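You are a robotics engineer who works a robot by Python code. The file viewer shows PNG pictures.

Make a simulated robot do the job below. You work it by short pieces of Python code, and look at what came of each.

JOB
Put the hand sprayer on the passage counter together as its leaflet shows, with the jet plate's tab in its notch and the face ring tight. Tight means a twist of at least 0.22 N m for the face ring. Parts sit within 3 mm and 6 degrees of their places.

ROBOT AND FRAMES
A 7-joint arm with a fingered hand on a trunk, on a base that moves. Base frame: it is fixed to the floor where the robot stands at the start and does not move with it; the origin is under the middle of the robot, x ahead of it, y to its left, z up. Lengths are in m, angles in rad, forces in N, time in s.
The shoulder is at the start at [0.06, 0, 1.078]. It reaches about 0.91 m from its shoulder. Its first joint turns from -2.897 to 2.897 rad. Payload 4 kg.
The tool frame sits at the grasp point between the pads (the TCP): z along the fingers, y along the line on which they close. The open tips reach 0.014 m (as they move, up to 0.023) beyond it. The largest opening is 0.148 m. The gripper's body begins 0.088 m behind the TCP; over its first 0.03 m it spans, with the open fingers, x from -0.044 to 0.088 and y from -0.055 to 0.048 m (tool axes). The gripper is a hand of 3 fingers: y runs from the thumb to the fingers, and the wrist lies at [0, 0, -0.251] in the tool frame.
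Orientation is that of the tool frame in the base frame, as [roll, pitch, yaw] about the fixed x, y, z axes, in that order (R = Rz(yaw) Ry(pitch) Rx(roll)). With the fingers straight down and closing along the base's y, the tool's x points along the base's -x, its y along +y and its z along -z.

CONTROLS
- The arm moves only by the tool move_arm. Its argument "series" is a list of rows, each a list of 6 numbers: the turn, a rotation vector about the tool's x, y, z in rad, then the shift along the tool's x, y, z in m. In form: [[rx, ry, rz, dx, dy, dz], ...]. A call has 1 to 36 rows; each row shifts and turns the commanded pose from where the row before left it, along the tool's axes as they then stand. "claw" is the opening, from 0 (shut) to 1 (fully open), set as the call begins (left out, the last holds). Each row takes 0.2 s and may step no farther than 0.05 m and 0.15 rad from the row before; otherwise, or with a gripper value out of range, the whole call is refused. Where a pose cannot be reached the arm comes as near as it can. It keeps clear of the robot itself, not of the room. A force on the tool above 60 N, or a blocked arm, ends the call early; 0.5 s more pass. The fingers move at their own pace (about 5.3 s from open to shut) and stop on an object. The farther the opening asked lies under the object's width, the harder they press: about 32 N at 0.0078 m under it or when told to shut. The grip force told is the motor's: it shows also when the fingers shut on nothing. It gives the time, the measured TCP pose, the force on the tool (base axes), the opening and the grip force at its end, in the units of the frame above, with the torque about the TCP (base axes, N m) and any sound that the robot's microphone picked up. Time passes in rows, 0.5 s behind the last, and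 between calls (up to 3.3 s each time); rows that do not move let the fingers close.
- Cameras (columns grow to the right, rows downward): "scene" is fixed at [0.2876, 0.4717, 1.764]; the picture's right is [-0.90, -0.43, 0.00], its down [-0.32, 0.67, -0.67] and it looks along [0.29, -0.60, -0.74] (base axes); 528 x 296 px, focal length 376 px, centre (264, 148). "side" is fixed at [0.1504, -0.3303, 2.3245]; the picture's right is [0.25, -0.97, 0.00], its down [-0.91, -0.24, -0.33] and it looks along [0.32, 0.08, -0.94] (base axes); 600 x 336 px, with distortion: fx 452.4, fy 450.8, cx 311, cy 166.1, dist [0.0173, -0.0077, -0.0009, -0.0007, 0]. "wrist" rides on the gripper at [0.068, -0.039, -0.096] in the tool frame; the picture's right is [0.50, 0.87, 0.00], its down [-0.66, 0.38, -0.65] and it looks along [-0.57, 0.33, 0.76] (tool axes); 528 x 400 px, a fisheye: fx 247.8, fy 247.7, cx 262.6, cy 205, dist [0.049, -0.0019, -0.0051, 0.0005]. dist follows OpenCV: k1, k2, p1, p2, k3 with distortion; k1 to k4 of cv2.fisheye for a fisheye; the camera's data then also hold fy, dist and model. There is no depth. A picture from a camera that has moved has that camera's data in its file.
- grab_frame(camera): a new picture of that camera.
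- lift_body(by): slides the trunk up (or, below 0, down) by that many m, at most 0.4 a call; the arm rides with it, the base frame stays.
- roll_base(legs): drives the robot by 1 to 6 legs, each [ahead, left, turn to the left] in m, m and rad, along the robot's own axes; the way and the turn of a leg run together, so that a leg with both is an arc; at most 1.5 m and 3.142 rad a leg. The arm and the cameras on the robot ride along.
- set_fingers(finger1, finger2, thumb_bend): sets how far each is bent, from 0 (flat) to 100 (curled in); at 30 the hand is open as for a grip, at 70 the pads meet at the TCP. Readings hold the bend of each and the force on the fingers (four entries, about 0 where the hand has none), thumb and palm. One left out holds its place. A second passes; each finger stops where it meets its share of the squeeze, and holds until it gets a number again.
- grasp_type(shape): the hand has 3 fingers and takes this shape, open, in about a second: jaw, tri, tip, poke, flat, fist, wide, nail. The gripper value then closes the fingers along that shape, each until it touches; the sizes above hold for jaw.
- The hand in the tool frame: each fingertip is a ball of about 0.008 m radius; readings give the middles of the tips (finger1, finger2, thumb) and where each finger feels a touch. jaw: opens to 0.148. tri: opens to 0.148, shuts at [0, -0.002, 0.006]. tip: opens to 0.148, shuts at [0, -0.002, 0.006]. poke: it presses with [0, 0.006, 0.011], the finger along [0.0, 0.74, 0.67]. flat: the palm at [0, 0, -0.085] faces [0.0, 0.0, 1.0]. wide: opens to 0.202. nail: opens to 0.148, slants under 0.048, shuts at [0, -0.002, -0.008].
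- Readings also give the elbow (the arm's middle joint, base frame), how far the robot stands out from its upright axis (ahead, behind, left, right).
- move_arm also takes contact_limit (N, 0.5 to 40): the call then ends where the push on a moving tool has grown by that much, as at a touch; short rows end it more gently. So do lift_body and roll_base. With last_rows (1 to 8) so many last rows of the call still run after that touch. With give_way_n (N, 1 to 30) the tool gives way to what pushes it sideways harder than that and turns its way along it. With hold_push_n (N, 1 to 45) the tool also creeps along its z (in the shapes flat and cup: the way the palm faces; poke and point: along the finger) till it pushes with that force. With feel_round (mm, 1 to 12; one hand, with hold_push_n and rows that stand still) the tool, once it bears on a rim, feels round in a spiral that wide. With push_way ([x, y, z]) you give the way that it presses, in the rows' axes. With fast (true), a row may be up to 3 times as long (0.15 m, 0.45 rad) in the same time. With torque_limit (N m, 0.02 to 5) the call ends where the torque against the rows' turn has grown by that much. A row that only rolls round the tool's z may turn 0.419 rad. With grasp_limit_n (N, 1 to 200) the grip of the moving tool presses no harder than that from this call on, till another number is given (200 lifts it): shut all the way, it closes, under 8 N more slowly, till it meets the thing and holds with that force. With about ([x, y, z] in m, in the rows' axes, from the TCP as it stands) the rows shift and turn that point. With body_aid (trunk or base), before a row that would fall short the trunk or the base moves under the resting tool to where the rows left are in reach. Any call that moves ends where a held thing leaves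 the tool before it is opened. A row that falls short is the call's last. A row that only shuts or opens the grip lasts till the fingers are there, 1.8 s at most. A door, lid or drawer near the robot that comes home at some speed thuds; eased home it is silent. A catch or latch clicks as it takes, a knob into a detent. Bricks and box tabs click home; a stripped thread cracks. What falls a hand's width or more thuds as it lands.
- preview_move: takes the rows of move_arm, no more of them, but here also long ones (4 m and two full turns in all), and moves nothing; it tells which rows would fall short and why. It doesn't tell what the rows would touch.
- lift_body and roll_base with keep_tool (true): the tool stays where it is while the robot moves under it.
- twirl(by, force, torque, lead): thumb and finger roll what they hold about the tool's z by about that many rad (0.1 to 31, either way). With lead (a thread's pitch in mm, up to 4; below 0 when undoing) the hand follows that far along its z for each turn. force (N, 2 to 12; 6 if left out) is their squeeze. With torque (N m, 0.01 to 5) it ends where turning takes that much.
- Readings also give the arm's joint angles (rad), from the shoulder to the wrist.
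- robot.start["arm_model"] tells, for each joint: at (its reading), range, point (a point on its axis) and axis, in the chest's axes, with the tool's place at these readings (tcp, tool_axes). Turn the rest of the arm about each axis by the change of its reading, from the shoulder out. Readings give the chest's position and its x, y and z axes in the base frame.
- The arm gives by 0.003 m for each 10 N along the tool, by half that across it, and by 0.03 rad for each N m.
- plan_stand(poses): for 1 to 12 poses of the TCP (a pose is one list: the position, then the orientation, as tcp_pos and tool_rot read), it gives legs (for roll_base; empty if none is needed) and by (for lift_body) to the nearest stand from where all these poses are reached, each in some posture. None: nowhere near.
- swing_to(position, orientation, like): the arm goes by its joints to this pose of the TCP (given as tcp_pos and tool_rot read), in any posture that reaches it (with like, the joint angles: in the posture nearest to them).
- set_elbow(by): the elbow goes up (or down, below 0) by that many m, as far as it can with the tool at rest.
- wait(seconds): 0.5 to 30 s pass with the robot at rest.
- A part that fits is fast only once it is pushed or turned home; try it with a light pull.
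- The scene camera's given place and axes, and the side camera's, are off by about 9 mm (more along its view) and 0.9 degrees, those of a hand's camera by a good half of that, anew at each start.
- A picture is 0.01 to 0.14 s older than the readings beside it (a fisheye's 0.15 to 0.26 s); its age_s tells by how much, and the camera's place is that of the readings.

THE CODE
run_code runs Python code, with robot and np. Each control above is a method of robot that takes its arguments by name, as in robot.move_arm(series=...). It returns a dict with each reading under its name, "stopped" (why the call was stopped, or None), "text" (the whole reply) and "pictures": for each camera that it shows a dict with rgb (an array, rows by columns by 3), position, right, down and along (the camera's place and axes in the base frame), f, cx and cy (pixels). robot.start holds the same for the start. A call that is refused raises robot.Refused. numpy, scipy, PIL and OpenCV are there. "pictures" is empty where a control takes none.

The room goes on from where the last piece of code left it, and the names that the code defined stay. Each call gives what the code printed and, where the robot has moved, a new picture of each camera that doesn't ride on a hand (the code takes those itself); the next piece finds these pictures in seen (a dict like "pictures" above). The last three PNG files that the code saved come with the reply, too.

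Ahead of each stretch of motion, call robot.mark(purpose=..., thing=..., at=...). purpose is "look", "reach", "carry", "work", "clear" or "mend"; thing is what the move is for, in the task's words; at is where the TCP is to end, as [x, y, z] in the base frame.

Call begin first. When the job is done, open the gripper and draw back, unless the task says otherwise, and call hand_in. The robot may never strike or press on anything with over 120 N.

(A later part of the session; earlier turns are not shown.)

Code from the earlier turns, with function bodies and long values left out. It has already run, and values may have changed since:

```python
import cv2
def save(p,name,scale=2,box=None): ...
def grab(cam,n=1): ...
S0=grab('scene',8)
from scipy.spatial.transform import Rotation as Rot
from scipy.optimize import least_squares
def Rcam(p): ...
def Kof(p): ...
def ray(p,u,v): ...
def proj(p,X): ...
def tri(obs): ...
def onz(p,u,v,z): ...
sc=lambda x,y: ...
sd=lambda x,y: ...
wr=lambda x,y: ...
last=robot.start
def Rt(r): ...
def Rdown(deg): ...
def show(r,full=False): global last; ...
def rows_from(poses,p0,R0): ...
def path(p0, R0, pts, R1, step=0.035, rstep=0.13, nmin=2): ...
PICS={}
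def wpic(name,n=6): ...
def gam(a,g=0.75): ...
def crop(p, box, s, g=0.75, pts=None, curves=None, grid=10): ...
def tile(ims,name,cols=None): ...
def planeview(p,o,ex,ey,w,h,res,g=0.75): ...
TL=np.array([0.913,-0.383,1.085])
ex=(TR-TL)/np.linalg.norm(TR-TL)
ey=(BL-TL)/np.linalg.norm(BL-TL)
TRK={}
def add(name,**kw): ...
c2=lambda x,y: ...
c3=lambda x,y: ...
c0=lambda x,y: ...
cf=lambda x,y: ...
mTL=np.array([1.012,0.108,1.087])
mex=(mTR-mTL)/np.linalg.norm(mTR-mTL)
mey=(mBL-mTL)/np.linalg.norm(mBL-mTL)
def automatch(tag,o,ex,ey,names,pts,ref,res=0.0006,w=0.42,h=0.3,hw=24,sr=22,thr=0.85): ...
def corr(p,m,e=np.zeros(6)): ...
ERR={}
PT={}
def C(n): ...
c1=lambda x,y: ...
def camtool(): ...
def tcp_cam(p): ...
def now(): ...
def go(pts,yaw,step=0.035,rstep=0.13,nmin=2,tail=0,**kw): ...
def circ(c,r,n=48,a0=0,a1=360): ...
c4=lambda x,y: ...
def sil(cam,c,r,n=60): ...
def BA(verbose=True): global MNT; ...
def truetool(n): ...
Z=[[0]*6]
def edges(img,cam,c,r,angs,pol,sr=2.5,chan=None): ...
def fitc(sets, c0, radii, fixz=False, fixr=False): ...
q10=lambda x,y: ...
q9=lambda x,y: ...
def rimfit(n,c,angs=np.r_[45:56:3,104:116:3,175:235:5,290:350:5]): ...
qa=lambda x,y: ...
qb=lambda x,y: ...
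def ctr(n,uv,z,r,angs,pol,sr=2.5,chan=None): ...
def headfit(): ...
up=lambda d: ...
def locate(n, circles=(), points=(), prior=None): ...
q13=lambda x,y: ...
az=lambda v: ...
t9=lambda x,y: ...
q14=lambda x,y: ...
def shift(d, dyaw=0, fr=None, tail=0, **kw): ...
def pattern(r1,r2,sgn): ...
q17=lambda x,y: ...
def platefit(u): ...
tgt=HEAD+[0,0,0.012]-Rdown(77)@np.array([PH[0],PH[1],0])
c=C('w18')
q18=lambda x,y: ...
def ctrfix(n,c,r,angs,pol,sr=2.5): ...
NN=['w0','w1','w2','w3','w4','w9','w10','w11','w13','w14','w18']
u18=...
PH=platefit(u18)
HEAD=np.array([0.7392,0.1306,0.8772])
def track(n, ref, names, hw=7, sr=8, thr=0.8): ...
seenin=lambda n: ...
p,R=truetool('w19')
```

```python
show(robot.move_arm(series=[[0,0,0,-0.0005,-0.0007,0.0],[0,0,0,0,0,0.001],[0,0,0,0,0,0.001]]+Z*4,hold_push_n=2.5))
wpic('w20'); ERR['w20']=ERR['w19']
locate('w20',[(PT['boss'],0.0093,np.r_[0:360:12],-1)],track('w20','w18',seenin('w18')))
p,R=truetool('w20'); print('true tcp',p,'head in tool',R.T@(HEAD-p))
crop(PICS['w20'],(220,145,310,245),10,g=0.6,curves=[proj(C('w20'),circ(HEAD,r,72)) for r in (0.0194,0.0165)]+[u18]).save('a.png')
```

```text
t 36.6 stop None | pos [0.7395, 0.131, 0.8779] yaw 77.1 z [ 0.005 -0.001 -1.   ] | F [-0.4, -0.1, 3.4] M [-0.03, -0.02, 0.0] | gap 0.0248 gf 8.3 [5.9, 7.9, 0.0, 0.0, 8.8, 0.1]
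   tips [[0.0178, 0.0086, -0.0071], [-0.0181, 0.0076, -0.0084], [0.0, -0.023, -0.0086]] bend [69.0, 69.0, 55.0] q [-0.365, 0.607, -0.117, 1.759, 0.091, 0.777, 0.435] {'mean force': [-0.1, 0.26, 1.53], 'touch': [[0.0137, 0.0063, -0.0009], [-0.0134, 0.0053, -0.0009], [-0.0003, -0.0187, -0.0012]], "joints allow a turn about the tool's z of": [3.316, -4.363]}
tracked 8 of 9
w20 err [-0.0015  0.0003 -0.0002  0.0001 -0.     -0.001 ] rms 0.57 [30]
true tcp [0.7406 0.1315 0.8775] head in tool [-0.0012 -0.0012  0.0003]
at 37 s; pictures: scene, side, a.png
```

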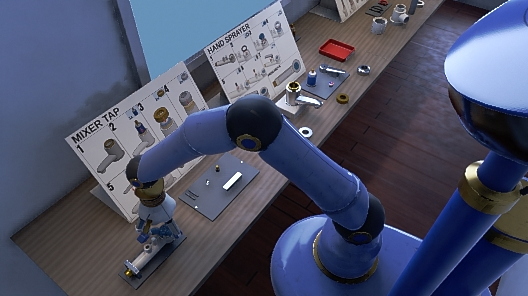

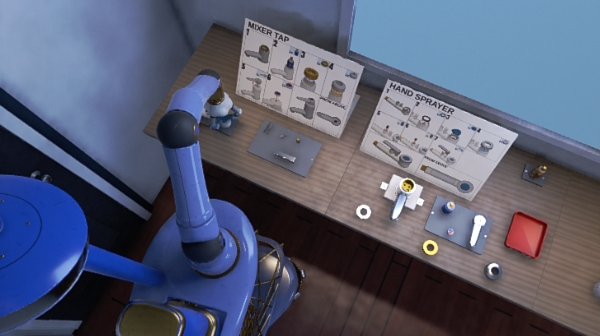

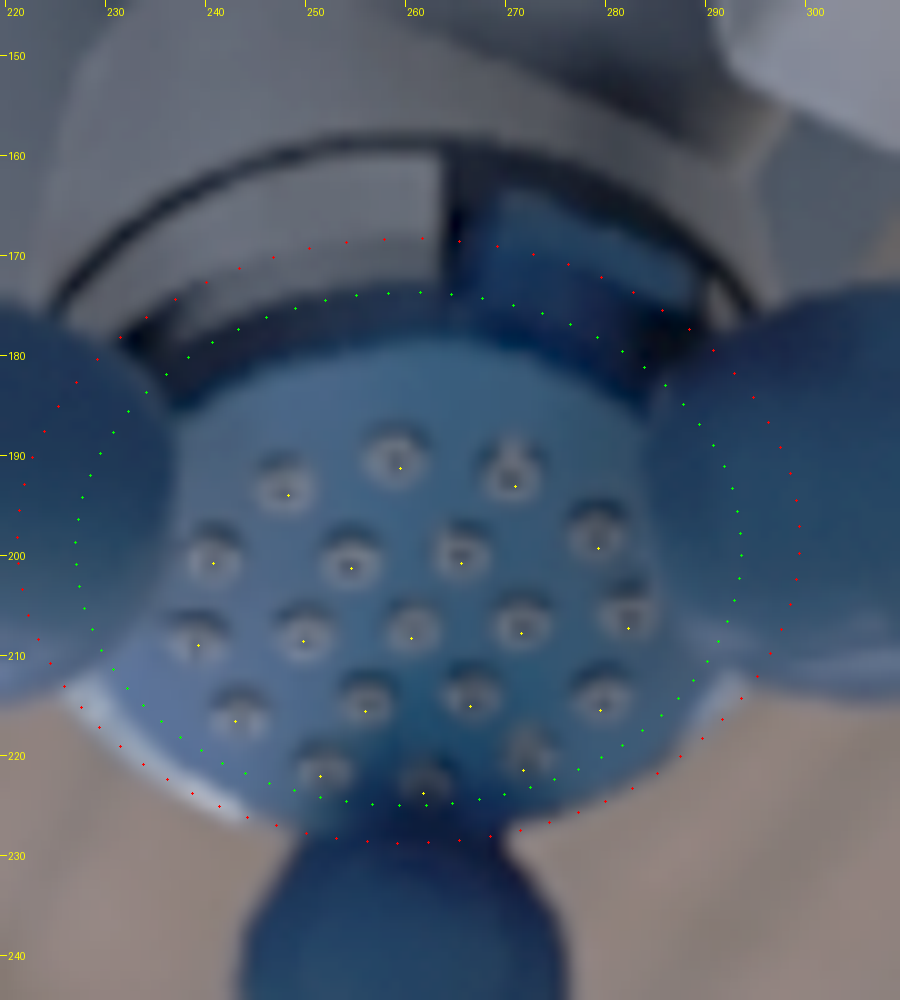

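```python
robot.mark(purpose='clear',thing='jet plate in the sprayer head',at=[0.7395,0.131,0.915])
show(robot.move_arm(series=[up(0),up(0.0005),up(0.0005),up(0.002),up(0.008),up(0.014),up(0.012)],claw=0.046/0.148)); wpic('w21'); ERR['w21']=ERR['w20']
ctr('w1',TRK['ring']['w1'],0.834,0.023,np.r_[0:360:10],-1); ctr('w1',TRK['ring']['w1'],0.834,0.012,np.r_[0:360:10],1)
crop(PICS['w21'],(200,100,330,240),7,g=0.6).save('a.png')
tile([crop(PICS['w1'],(110,62,162,112),11),crop(PICS['w3'],(184,258,236,308),11),crop(PICS['w10'],(184,328,236,378),11),crop(S0,(285,115,327,155),13)],'b.png',2)
```

```text
t 39.3 stop None | pos [0.7407, 0.1327, 0.9144] yaw 77.1 z [ 0.004 -0.001 -1.   ] | F [-0.1, -0.8, -0.1] M [-0.01, -0.01, 0.01] | gap 0.0471 gf 0.1 [0.1, 0.0, 0.1, 0.0, 0.1, 0.0]
   tips [[0.0276, 0.0154, -0.0074], [-0.0277, 0.0154, -0.0081], [0.0002, -0.0307, -0.0081]] bend [61.0, 61.0, 50.0] q [-0.37, 0.545, -0.122, 1.737, 0.08, 0.864, 0.443] {"joints allow a turn about the tool's z of": [3.316, -4.363]}
ctr w1 [ 0.5511 -0.4188  0.834 ] [0.024] 0.00028 36
ctr w1 [ 0.5511 -0.4189  0.834 ] [0.0123] 0.00018 36
at 39 s; pictures: scene, side, a.png, b.png
```

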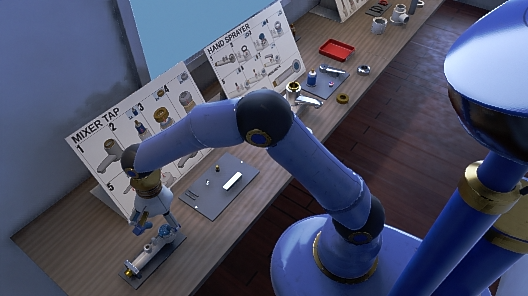

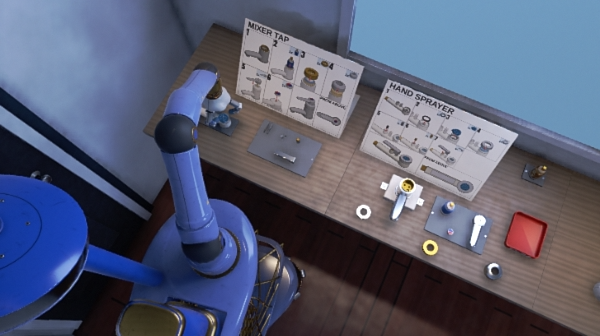

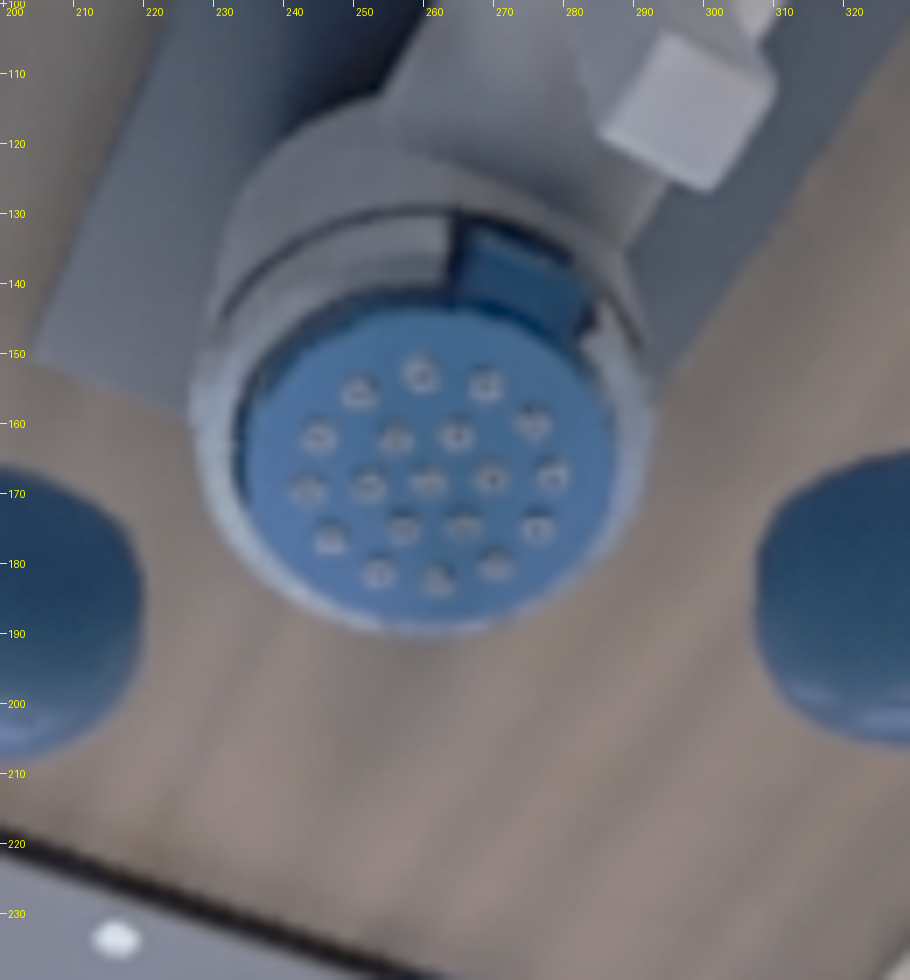

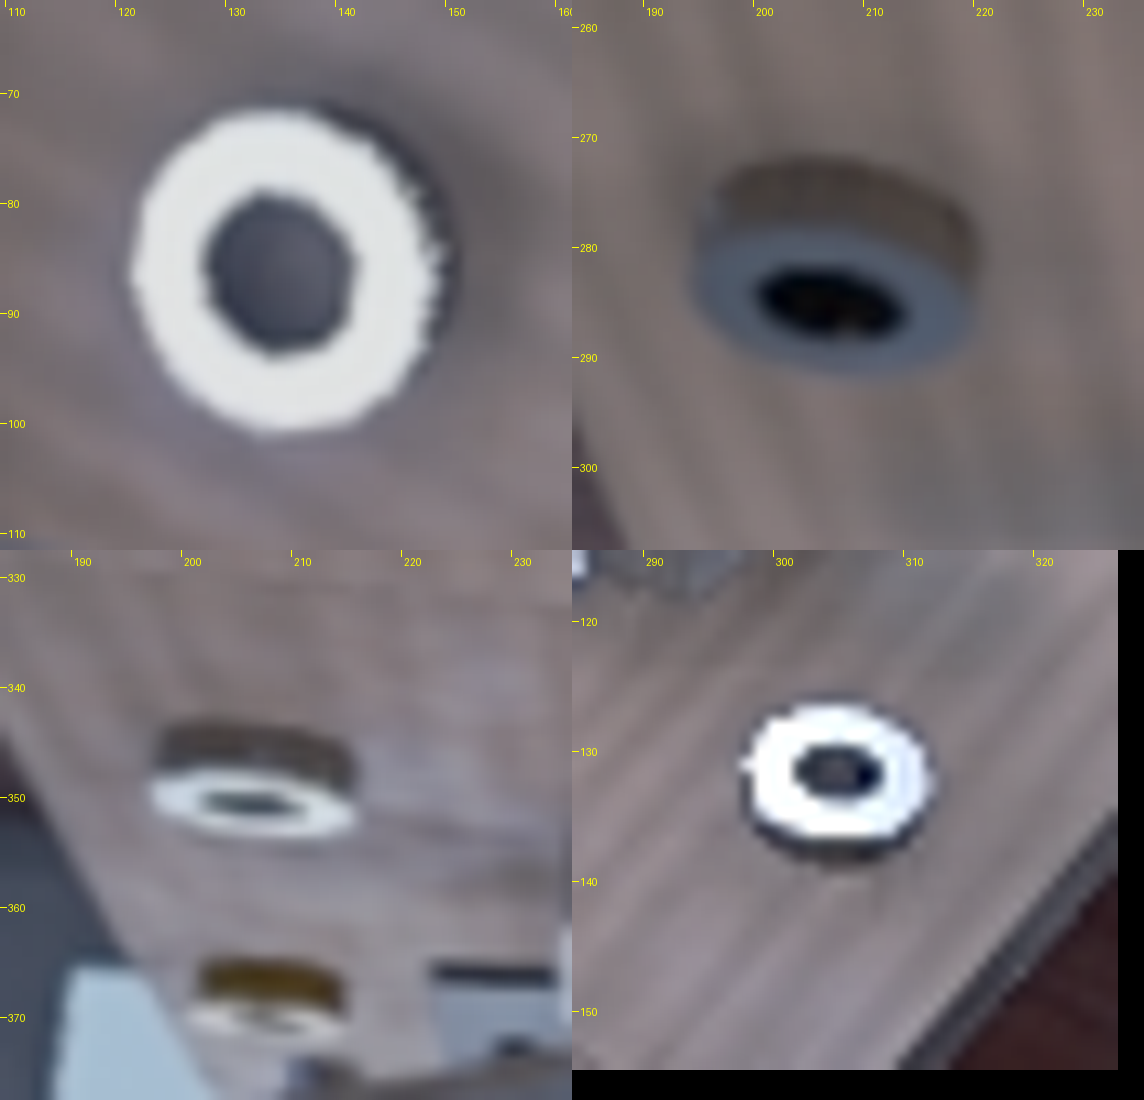

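```python
print('spout tip',tri([(C('w1'),*cf(168,172)),(C('w3'),*cf(535,838))]))
print('spout root',[onz(C('w1'),*cf(158,280),z) for z in (0.89,0.91)], 'tap top',tri([(C('w1'),*cf(100,340)),(C('w2'),*cf(340,688))]))
p0,R0=now()
rows=rows_from(path(p0,R0,[[0.72,0.02,0.96],[0.57,-0.39,0.99],[0.5512,-0.419,0.865]],Rdown(100),step=0.048),p0,R0)
print(len(rows),robot.preview_move(series=rows)['text'])
```

```text
spout tip (array([ 0.5397, -0.5147,  0.8917]), [0.0006, 0.0006])
spout root [array([ 0.6119, -0.5118,  0.89  ]), array([ 0.5979, -0.4978,  0.91  ])] tap top (array([ 0.6603, -0.5436,  0.9121]), [0.0016, 0.0016])
15 every row is in reach
fingertips at the last pose, as now bent (base frame): [[0.562, -0.392, 0.873], [0.572, -0.445, 0.873], [0.522, -0.427, 0.873]]
at 39 s; pictures: scene, side
```

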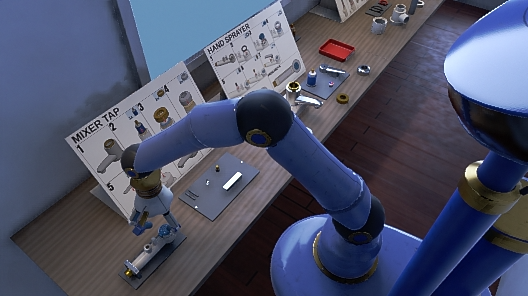

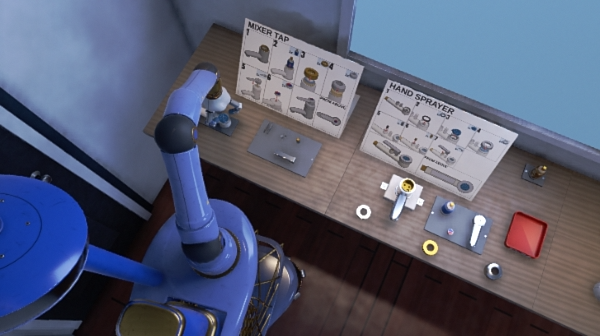

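```python
robot.mark(purpose='reach',thing='face ring',at=[0.5512,-0.419,0.823])
ps=path(p0,R0,[[0.71,0.02,0.95],[0.56,-0.40,0.98],[0.5512,-0.419,0.862]],Rdown(88),step=0.046); rows=rows_from(ps,p0,R0)
k=min(range(len(ps)),key=lambda i:abs(ps[i][0][1]+0.37))+1
show(robot.move_arm(series=rows+Z,claw=0.060/0.148)); wpic('w22'); c=C('w22')
crop(PICS['w22'],(0,0,528,400),3,grid=50,curves=[proj(c,circ([0.5511,-0.4188,0.833],0.024))]).save('a.png')
planeview(c,TL,ex,ey,0.42,0.3,0.0003).save('b.png')
```

```text
t 42.9 stop None | pos [0.5532, -0.4223, 0.8612] yaw 88.1 z [ 0.001  0.001 -1.   ] | F [0.1, -1.2, 0.1] M [0.03, -0.02, 0.04] | gap 0.0595 gf 0.0 [0.0, 0.1, 0.1, 0.0, 0.1, 0.1]
   tips [[0.0332, 0.019, -0.0013], [-0.0328, 0.0191, -0.0004], [0.0004, -0.0377, -0.0016]] bend [55.0, 55.0, 44.0] q [0.829, 0.71, -0.25, 1.649, 0.229, 0.812, -1.141] {"joints allow a turn about the tool's z of": [4.712, -2.793]}
at 43 s; pictures: scene, side, a.png, b.png
```

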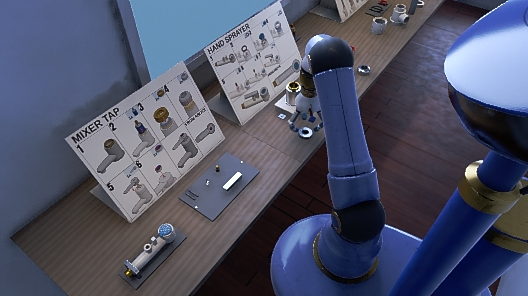

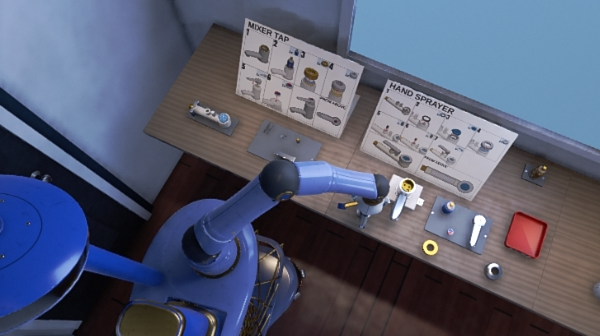

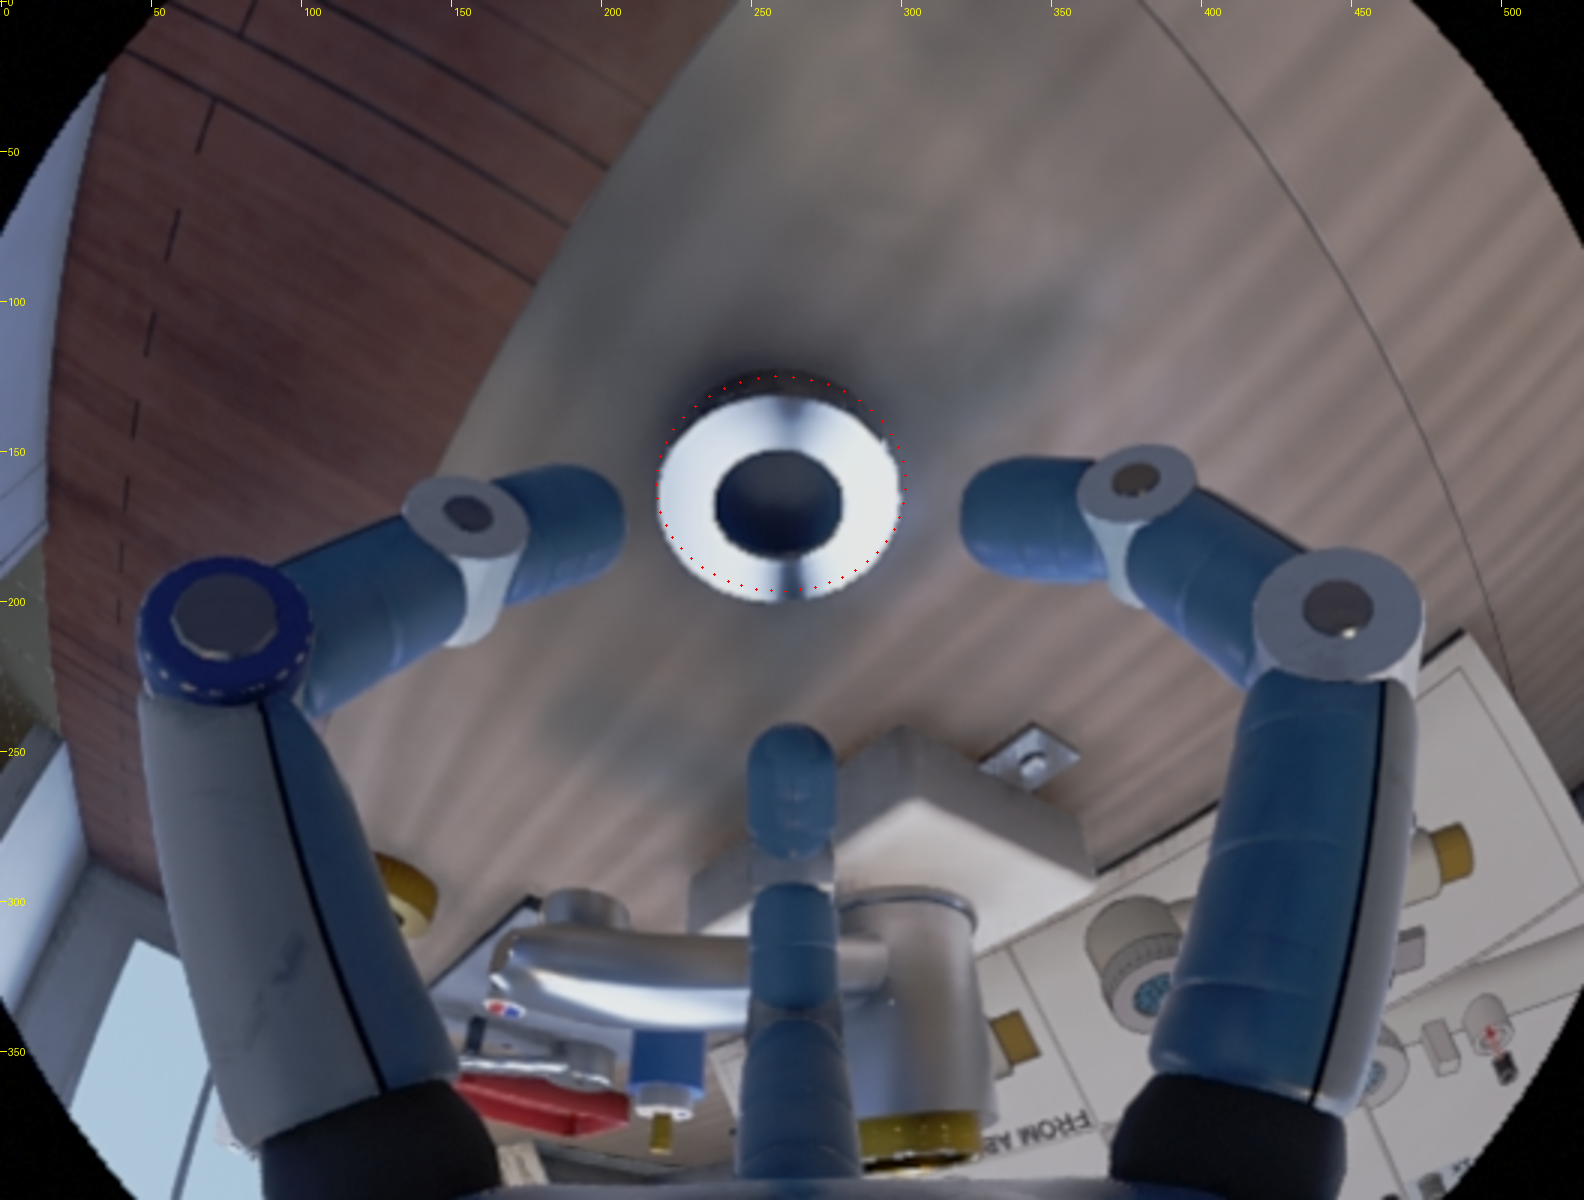

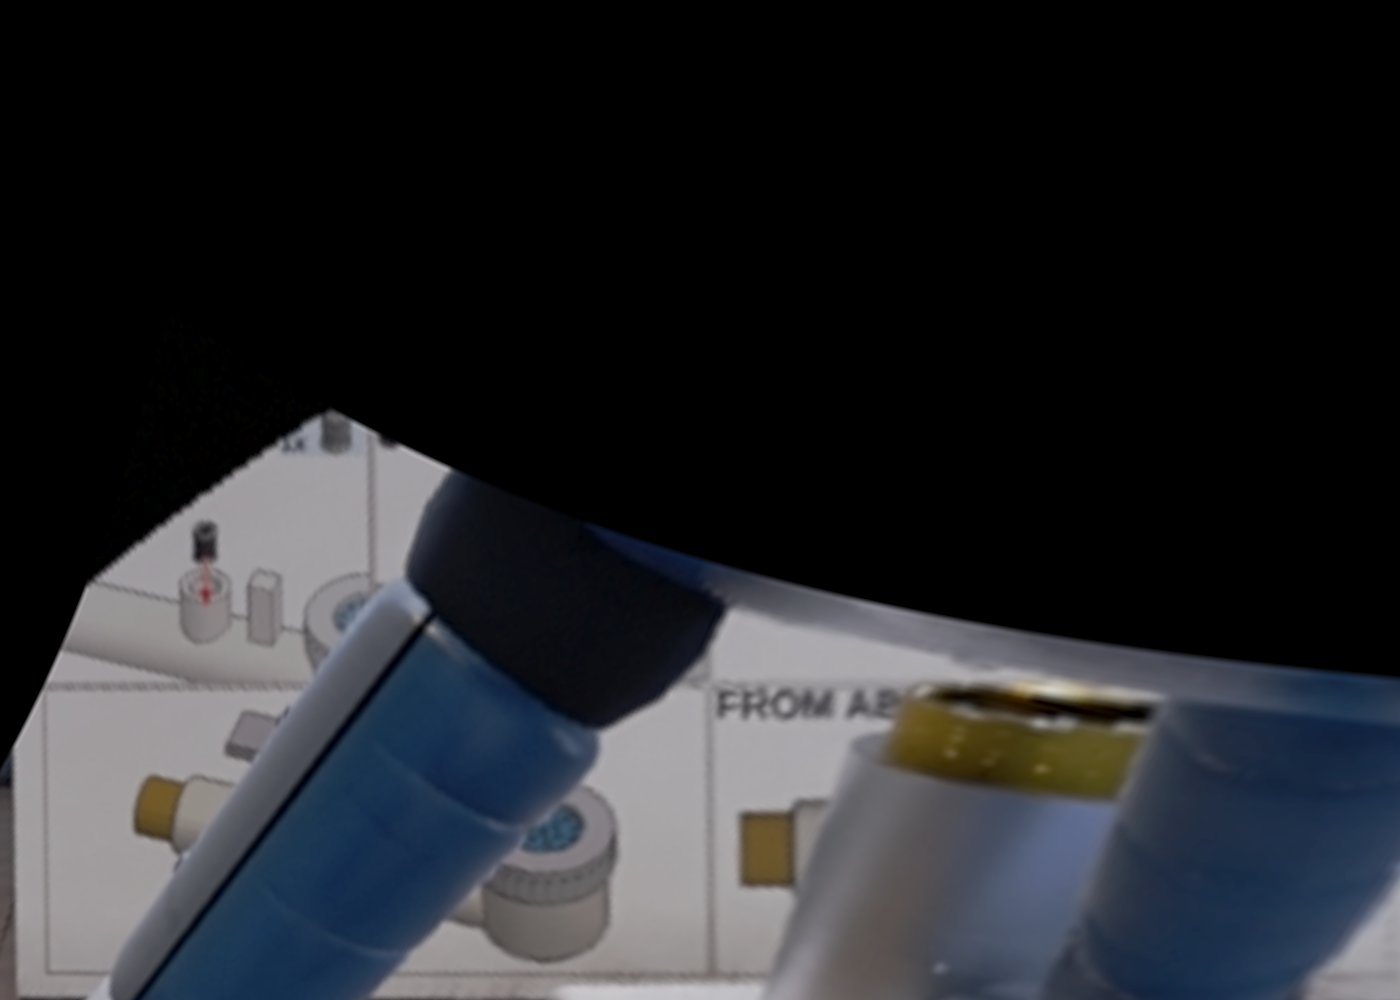

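```python
add('ring',w22=ctr('w22',c4(779,506),0.834,0.0235,np.r_[0:360:10],-1),w1=ctr('w1',TRK['ring']['w1'],0.834,0.023,np.r_[0:360:10],-1),w3=(184+(832-572)/11-.5,258+305/11-.5),w10=(184+252/11-.5,328+(804-550)/11-.5))
ctr('w22',c4(779,506),0.834,0.0123,np.r_[0:360:10],1)
automatch('s2',TL,ex,ey,['w0','w1','w2','w3','w22'],[(80,388),(101,280),(280,440)],'w2',hw=18)
automatch('s1',TL,ex,ey,['w0','w1','w4','w22'],[(385,345)],'w1',hw=20)
TRK['m1_298_120'].pop('w13',None)
BA()
p,R=truetool('w22'); print('\ntrue tcp',p,'ring in tool',R.T@(PT['ring']-p))
c=C('w22'); crop(PICS['w22'],(210,110,310,210),10,g=0.6,curves=[proj(c,circ(PT['ring'],0.0233)),proj(c,circ(PT['ring']-[0,0,0.012],0.0233,20,30,210))]).save('a.png')
```

```text
ctr w22 [ 0.5519 -0.4214  0.834 ] [0.0234] 0.00014 36
ctr w1 [ 0.5511 -0.4188  0.834 ] [0.024] 0.00028 36
ctr w22 [ 0.5518 -0.4213  0.834 ] [0.0126] 0.00010 36
s2 80 388 ['w2', 'w3', 'w22']; s2 101 280 ['w2', 'w3', 'w22']; s2 280 440 ['w2', 'w3', 'w22']; s1 385 345 ['w0', 'w1', 'w4', 'w22']; 
mount [-0.0006 -0.0013  0.0018  0.0062  0.0077  0.0046] sd [0.0003 0.0003 0.0004 0.001  0.0014 0.0015]
w0 [-0.0001 -0.0006  0.0001 -0.0004 -0.0006  0.0002] 30 rms 0.11 worst trayB 0.58
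w1 [ 0.0003 -0.0004  0.0002 -0.0006  0.0005 -0.001 ] 33 rms 0.18 worst trayB 0.54
w10 [ 0.0004 -0.0005 -0.0004  0.0002  0.0047  0.0052] 21 rms 0.19 worst plate 0.89
w11 [ 0.0008  0.0012 -0.0001  0.      0.0018 -0.0013] 18 rms 0.17 worst plate 0.57
w13 [-0.0001 -0.0007  0.0004  0.0038 -0.0029 -0.0019] 12 rms 0.26 worst m2_35_295 0.63
w14 [-0.0004 -0.     -0.0006 -0.0002 -0.0012  0.0015] 15 rms 0.23 worst levD 0.56
w18 [-0.0005 -0.0001 -0.0001  0.0012 -0.0004 -0.0004] 11 rms 0.19 worst postA 0.49
w2 [-0.0001 -0.0006  0.0002  0.0006  0.0018 -0.0013] 44 rms 0.20 worst levD 1.25
w22 [-0.0004  0.0015  0.0002  0.0018 -0.0021 -0.0004] 5 rms 0.12 worst s2_101_280 0.23
w3 [-0.0011  0.0006  0.0003 -0.0026  0.0022  0.0052] 26 rms 0.28 worst levA 1.57
w4 [ 0.001   0.      0.0004 -0.001  -0.0036 -0.0123] 16 rms 0.18 worst trayB 0.44
w9 [ 0.0001 -0.0004 -0.0005 -0.0009 -0.0019  0.0044] 24 rms 0.17 worst trayD 0.64
oring [ 0.7127 -0.1747  0.8289]; screwR [ 0.6895 -0.2036  0.8287]; plate [ 0.6919 -0.0343  0.8361]; plunger [ 0.7411 -0.1387  0.8502]; trayB [ 0.6205 -0.1977  0.8265]; trayC [0.6605 0.027  0.8264]; ring [ 0.5519 -0.42    0.8333]; levA [ 0.6567 -0.1454  0.8501]; levB [ 0.6723 -0.1482  0.8496]; levC [ 0.6691 -0.0726  0.8498]; levD [ 0.685  -0.0754  0.8498]; spring [ 0.7425 -0.0789  0.8402]; trayA [ 0.7566 -0.2216  0.8278]; trayD [0.7967 0.0036 0.8275]; postA [0.741  0.1664 0.888 ]; postB [0.7503 0.1649 0.888 ]; postC [0.7426 0.1757 0.8887]; postD [0.7516 0.1744 0.8888]; boss [0.7504 0.1935 0.8794]; screwL [0.727  0.0091 0.8293]; notchL [0.735  0.1495 0.8766]; head [0.7391 0.1312 0.8775]; 
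true tcp [ 0.5542 -0.4199  0.862 ] ring in tool [-0.0002 -0.0025  0.0288]
at 43 s; pictures: a.png
```

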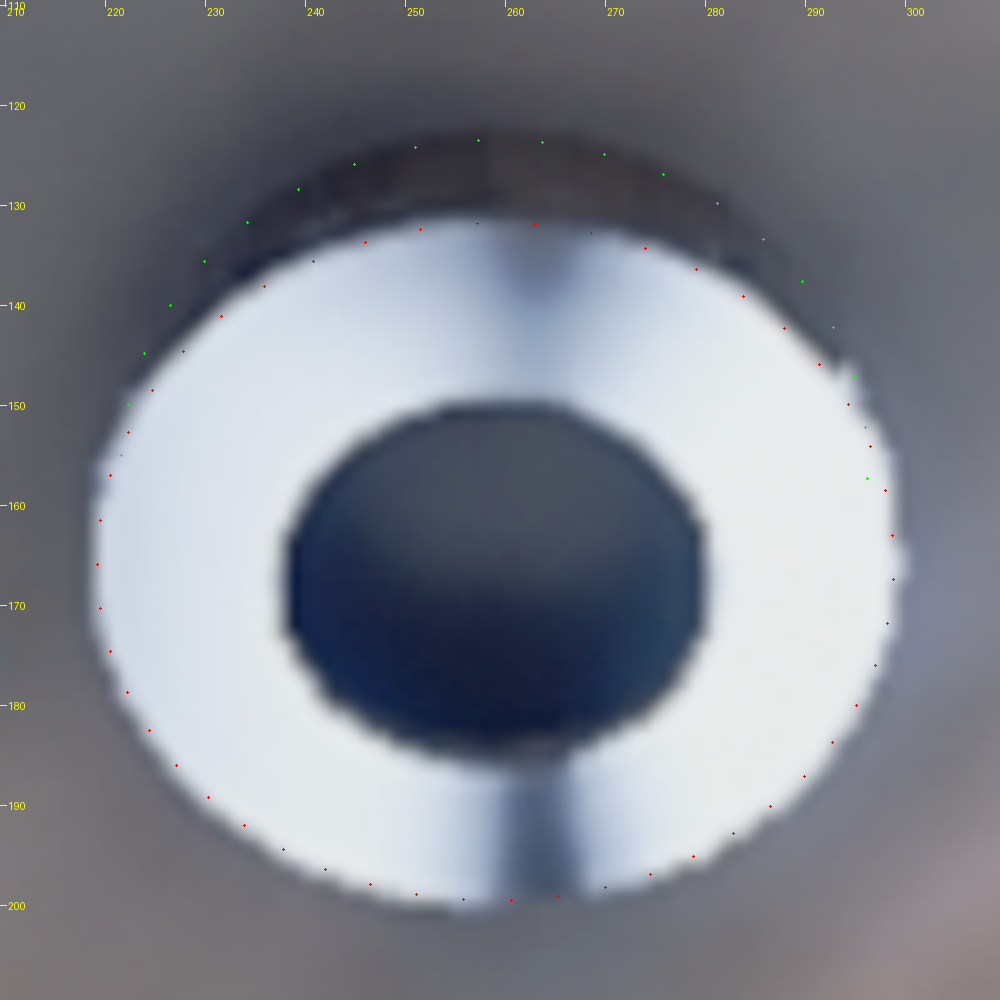

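```python
shift(np.array([0.5519,-0.4198,0.8245])-truetool('w22')[0],claw=0.052/0.148)
wpic('w23'); ERR['w23']=ERR['w22']; ct=camtool()
def ringfit(n,z,r=0.0126,angs=np.r_[0:360:10],pol=1,c0=(0,0)):
    c=np.array([c0[0],c0[1],z]); rr=[r]
    for sr in (5,2.5,2):
        E=edges(PICS[n]['rgb'],ct,c,rr[0],angs,pol,sr); c,rr,e=fitc([(ct,E,0)],c,rr,fixz=True)
    print('ring in tool',c,rr,'%.5f'%e,len(E)); return c,rr[0]
z=truetool('w23')[0][2]-0.8333; c,r_=ringfit('w23',z)
crop(PICS['w23'],(150,120,380,300),5,grid=20,curves=[proj(ct,circ(c,r_)),proj(ct,circ(c,0.0235))]).save('a.png')
```

```text
t 44.4 stop None | pos [0.5486, -0.4219, 0.825] yaw 88.1 z [ 0.001 -0.    -1.   ] | F [0.0, -0.4, 0.0] M [-0.02, -0.04, -0.02] | gap 0.0515 gf 0.1 [0.0, 0.0, 0.0, 0.0, 0.0, 0.0]
   tips [[0.0291, 0.0169, -0.0065], [-0.0294, 0.0168, -0.0058], [0.0004, -0.0335, -0.0063]] bend [59.0, 59.0, 48.0] q [0.848, 0.777, -0.229, 1.663, 0.244, 0.73, -1.157] {"joints allow a turn about the tool's z of": [4.712, -2.793]}
ring in tool [ 0.0023 -0.001  -0.0095] [0.0126] 0.00011 36
at 44 s; pictures: scene, side, a.png
```

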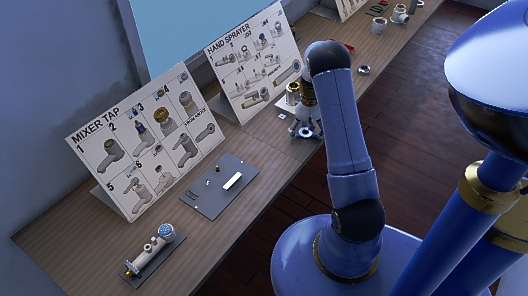

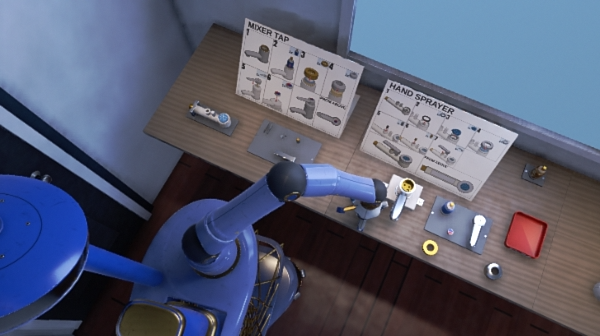

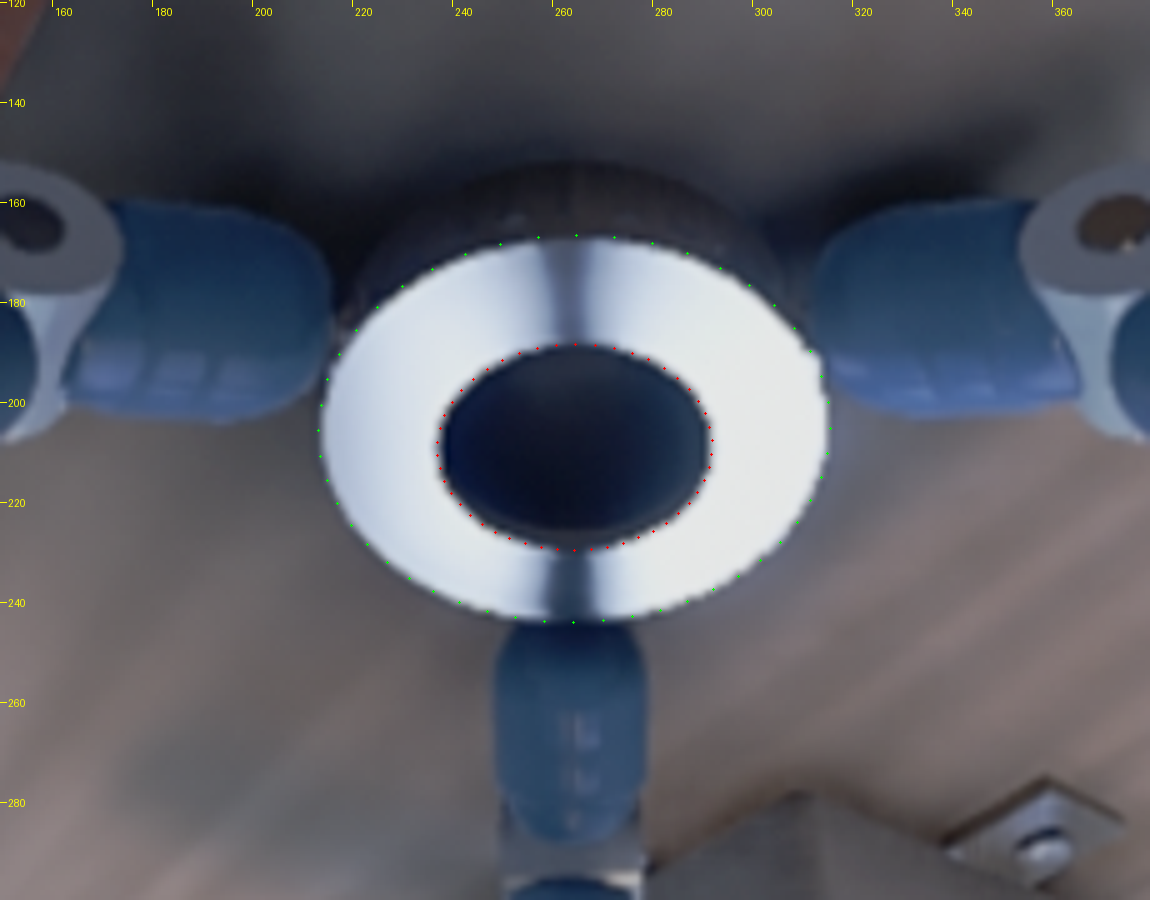

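```python
show(robot.move_arm(series=[[0,0,0,0.0018,-0.0007,0.0016]]+Z*3,claw=0,grasp_limit_n=14)); wpic('w24')
if last['finger_force']>5 and last['finger_gap']>0.035:
    robot.mark(purpose='carry',thing='face ring to the sprayer head',at=[0.7392,0.1306,0.878])
    show(robot.move_arm(series=[up(0.006),up(0.01),up(0.014),up(0.014)])); wpic('w25')
c,r_=ringfit('w25',-0.011)
tile([crop(PICS[k],(190,140,340,280),5,grid=20,curves=[proj(ct,circ(c,r_)),proj(ct,circ(c,0.0235)),proj(ct,circ(c+[0,0,0.013],0.0235,20,-80,20))]) for k in ('w24','w25') if k in PICS],'a.png')
```

```text
t 45.7 stop None | pos [0.5496, -0.4211, 0.8226] yaw 88.1 z [ 0.001 -0.    -1.   ] | F [0.7, 0.0, 0.3] M [0.0, 0.01, -0.02] | gap 0.041 gf 14.1 [12.2, 12.5, 0.0, 0.0, 11.8, 0.1]
   tips [[0.0237, 0.014, -0.0091], [-0.0232, 0.0142, -0.0099], [0.0009, -0.0273, -0.0083]] bend [64.0, 64.0, 52.0] q [0.848, 0.777, -0.229, 1.67, 0.244, 0.721, -1.159] {'mean force': [-0.02, 0.0, -0.04], 'touch': [[0.0199, 0.0115, -0.0092], [-0.0192, 0.0108, -0.0086], [-0.001, -0.0235, -0.0085]], "joints allow a turn about the tool's z of": [4.712, -2.793]}
t 46.9 stop None | pos [0.5489, -0.4198, 0.8689] yaw 88.1 z [ 0.001 -0.    -1.   ] | F [-0.3, 0.3, 0.8] M [-0.01, -0.02, -0.03] | gap 0.0405 gf 14.1 [12.1, 12.4, 0.0, 0.0, 12.9, 0.1]
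   tips [[0.0245, 0.0136, -0.0089], [-0.0251, 0.0144, -0.0081], [-0.0001, -0.0293, -0.0078]] bend [64.0, 63.0, 52.0] q [0.834, 0.691, -0.248, 1.663, 0.218, 0.813, -1.14] {'touch': [[0.0204, 0.011, -0.0087], [-0.0209, 0.0104, -0.0076], [-0.0003, -0.0227, -0.0067]], "joints allow a turn about the tool's z of": [4.712, -2.793]}
ring in tool [-0.0035  0.0019 -0.011 ] [0.0134] 0.00011 36
at 47 s; pictures: scene, side, a.png
```

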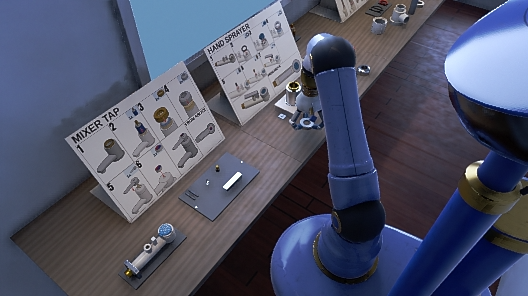

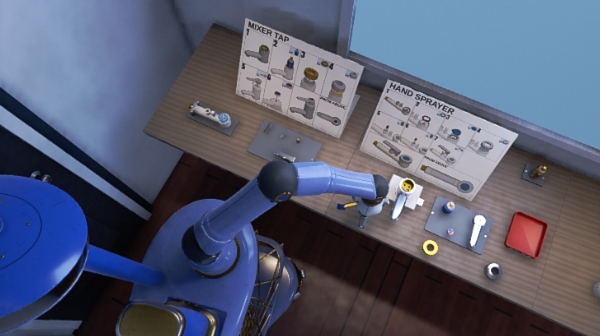

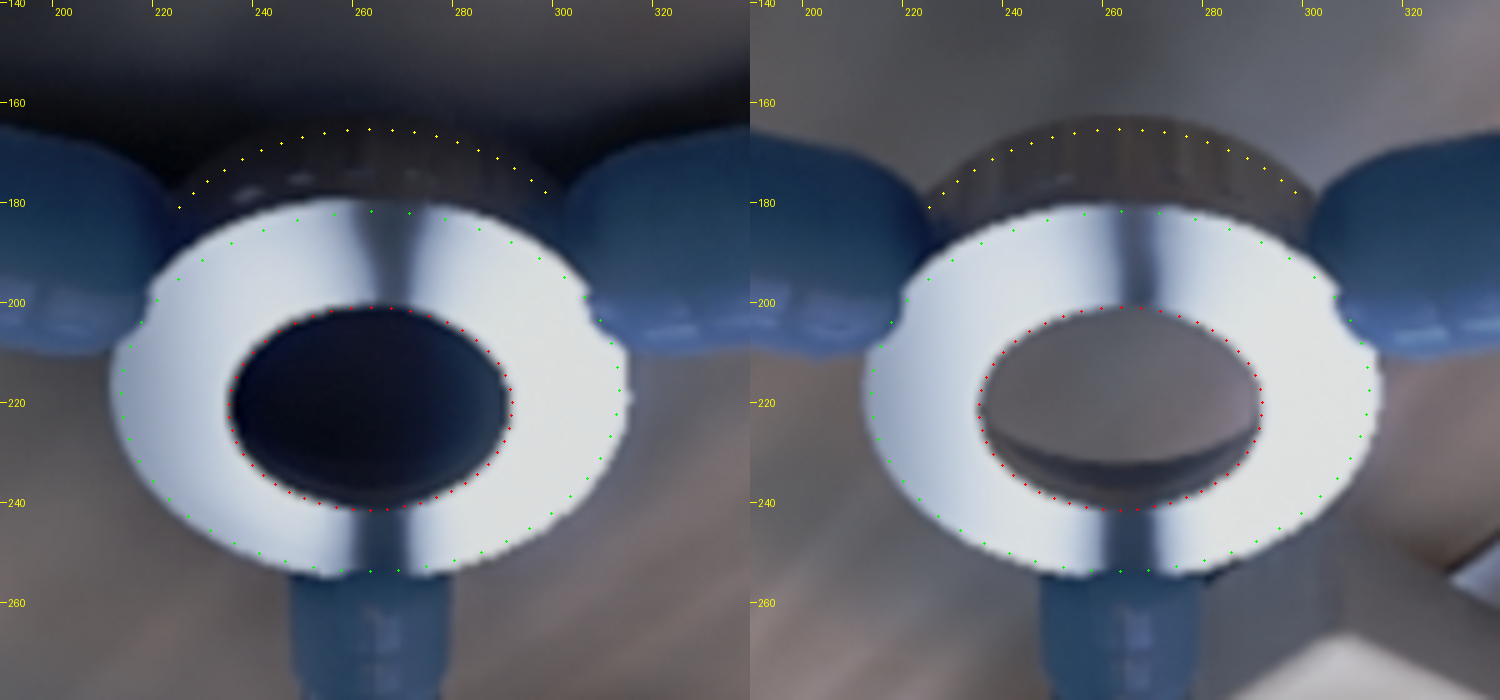

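```python
def ringpose(n,z0=-0.015,c0=(0,0),radii=(0.0127,0.0237),fixr=True,pol=(1,-1),oang=np.r_[-68:12:5,60:125:5,180:245:5]):
    c=np.array([c0[0],c0[1],z0])
    for sr in (4,2.5):
        Ei=edges(PICS[n]['rgb'],ct,c,radii[0],np.r_[0:360:6],pol[0],sr); Eo=edges(PICS[n]['rgb'],ct,c,radii[1],oang,pol[1],sr)
        RS=[np.array([ray(ct,*u)[1] for u in E]) for E in (Ei,Eo)]; o=np.array(ct['position'])
        def f(x):
            nn=np.array([x[3],x[4],1.]); out=[]
            for D,r in zip(RS,(radii[0]-x[5],radii[1]+x[5])):
                P=o+D*(((x[:3]-o)@nn)/(D@nn))[:,None]; out.append(np.linalg.norm(P-x[:3],axis=1)-r)
            return np.concatenate(out)/0.0002
        s=least_squares(f,np.r_[c,0,0,0],loss='cauchy',x_scale=[.001,.001,.001,.01,.01,.001]); c=s.x[:3]
    print(n,'ring',c,'tilt deg',np.degrees(s.x[3:5]).round(1),'bloom %.5f'%s.x[5],'rms %.2f'%np.sqrt(np.median(s.fun**2)),len(Ei),len(Eo)); return s.x
ringpose('w23',-0.009,(0.002,-0.001)); ringpose('w24'); RP=ringpose('w25')
```

```text
w23 ring [ 0.001  -0.0002 -0.0079] tilt deg [-0.3  0.1] bloom -0.00012 rms 0.28 60 42
w24 ring [-0.0009  0.0002 -0.0139] tilt deg [0.  1.4] bloom -0.00012 rms 0.28 60 42
w25 ring [-0.0009  0.0004 -0.0141] tilt deg [0.6 0.9] bloom -0.00017 rms 0.31 59 42
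at 47 s; pictures: none, as the robot has not moved
```

```python
tgt=np.array([HEAD[0],HEAD[1],0.889])-Rdown(81)@np.array([RP[0],RP[1],0])
go([[0.57,-0.36,0.95],[0.72,0.05,0.96],[tgt[0],tgt[1],0.97],tgt],81,step=0.044,tail=1)
wpic('w26'); ERR['w26']=ERR['w18']
locate('w26',[(PT['boss'],0.0093,np.r_[0:360:12],-1)],track('w26','w18',seenin('w18'),sr=12))
p,R=truetool('w26'); print('true tcp',p,'head in tool',R.T@(HEAD-p))
c=C('w26')
crop(PICS['w26'],(150,40,380,290),5,grid=20,curves=[proj(c,circ(HEAD,0.0194)),proj(c,circ(PT['boss'],0.0093)),proj(c,circ(HEAD-[0,0,0.007],0.0205)),proj(ct,circ(RP[:3],0.0127)),proj(ct,circ(RP[:3],0.0237))]).save('a.png')
```

```text
t 50.9 stop None | pos [0.7381, 0.1301, 0.8865] yaw 81.2 z [-0.003 -0.001 -1.   ] | F [-0.1, 0.2, -0.5] M [0.0, -0.03, -0.05] | gap 0.0402 gf 13.9 [11.1, 12.6, 0.1, 0.0, 14.5, 0.0]
   tips [[0.0246, 0.0139, -0.0085], [-0.0251, 0.0144, -0.0081], [0.0004, -0.0281, -0.007]] bend [63.0, 63.0, 52.0] q [-0.349, 0.588, -0.098, 1.761, 0.075, 0.799, 0.372] {'touch': [[0.0209, 0.0107, -0.0076], [-0.0207, 0.0114, -0.0083], [-0.0013, -0.0228, -0.0074]], "joints allow a turn about the tool's z of": [3.316, -4.189]}
tracked 7 of 9
w26 err [ 0.0004 -0.0012  0.0007 -0.0015  0.0004  0.0003] rms 0.76 [30]
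true tcp [0.7388 0.1308 0.8857] head in tool [-0.0001  0.0005  0.0085]
at 51 s; pictures: scene, side, a.png
```

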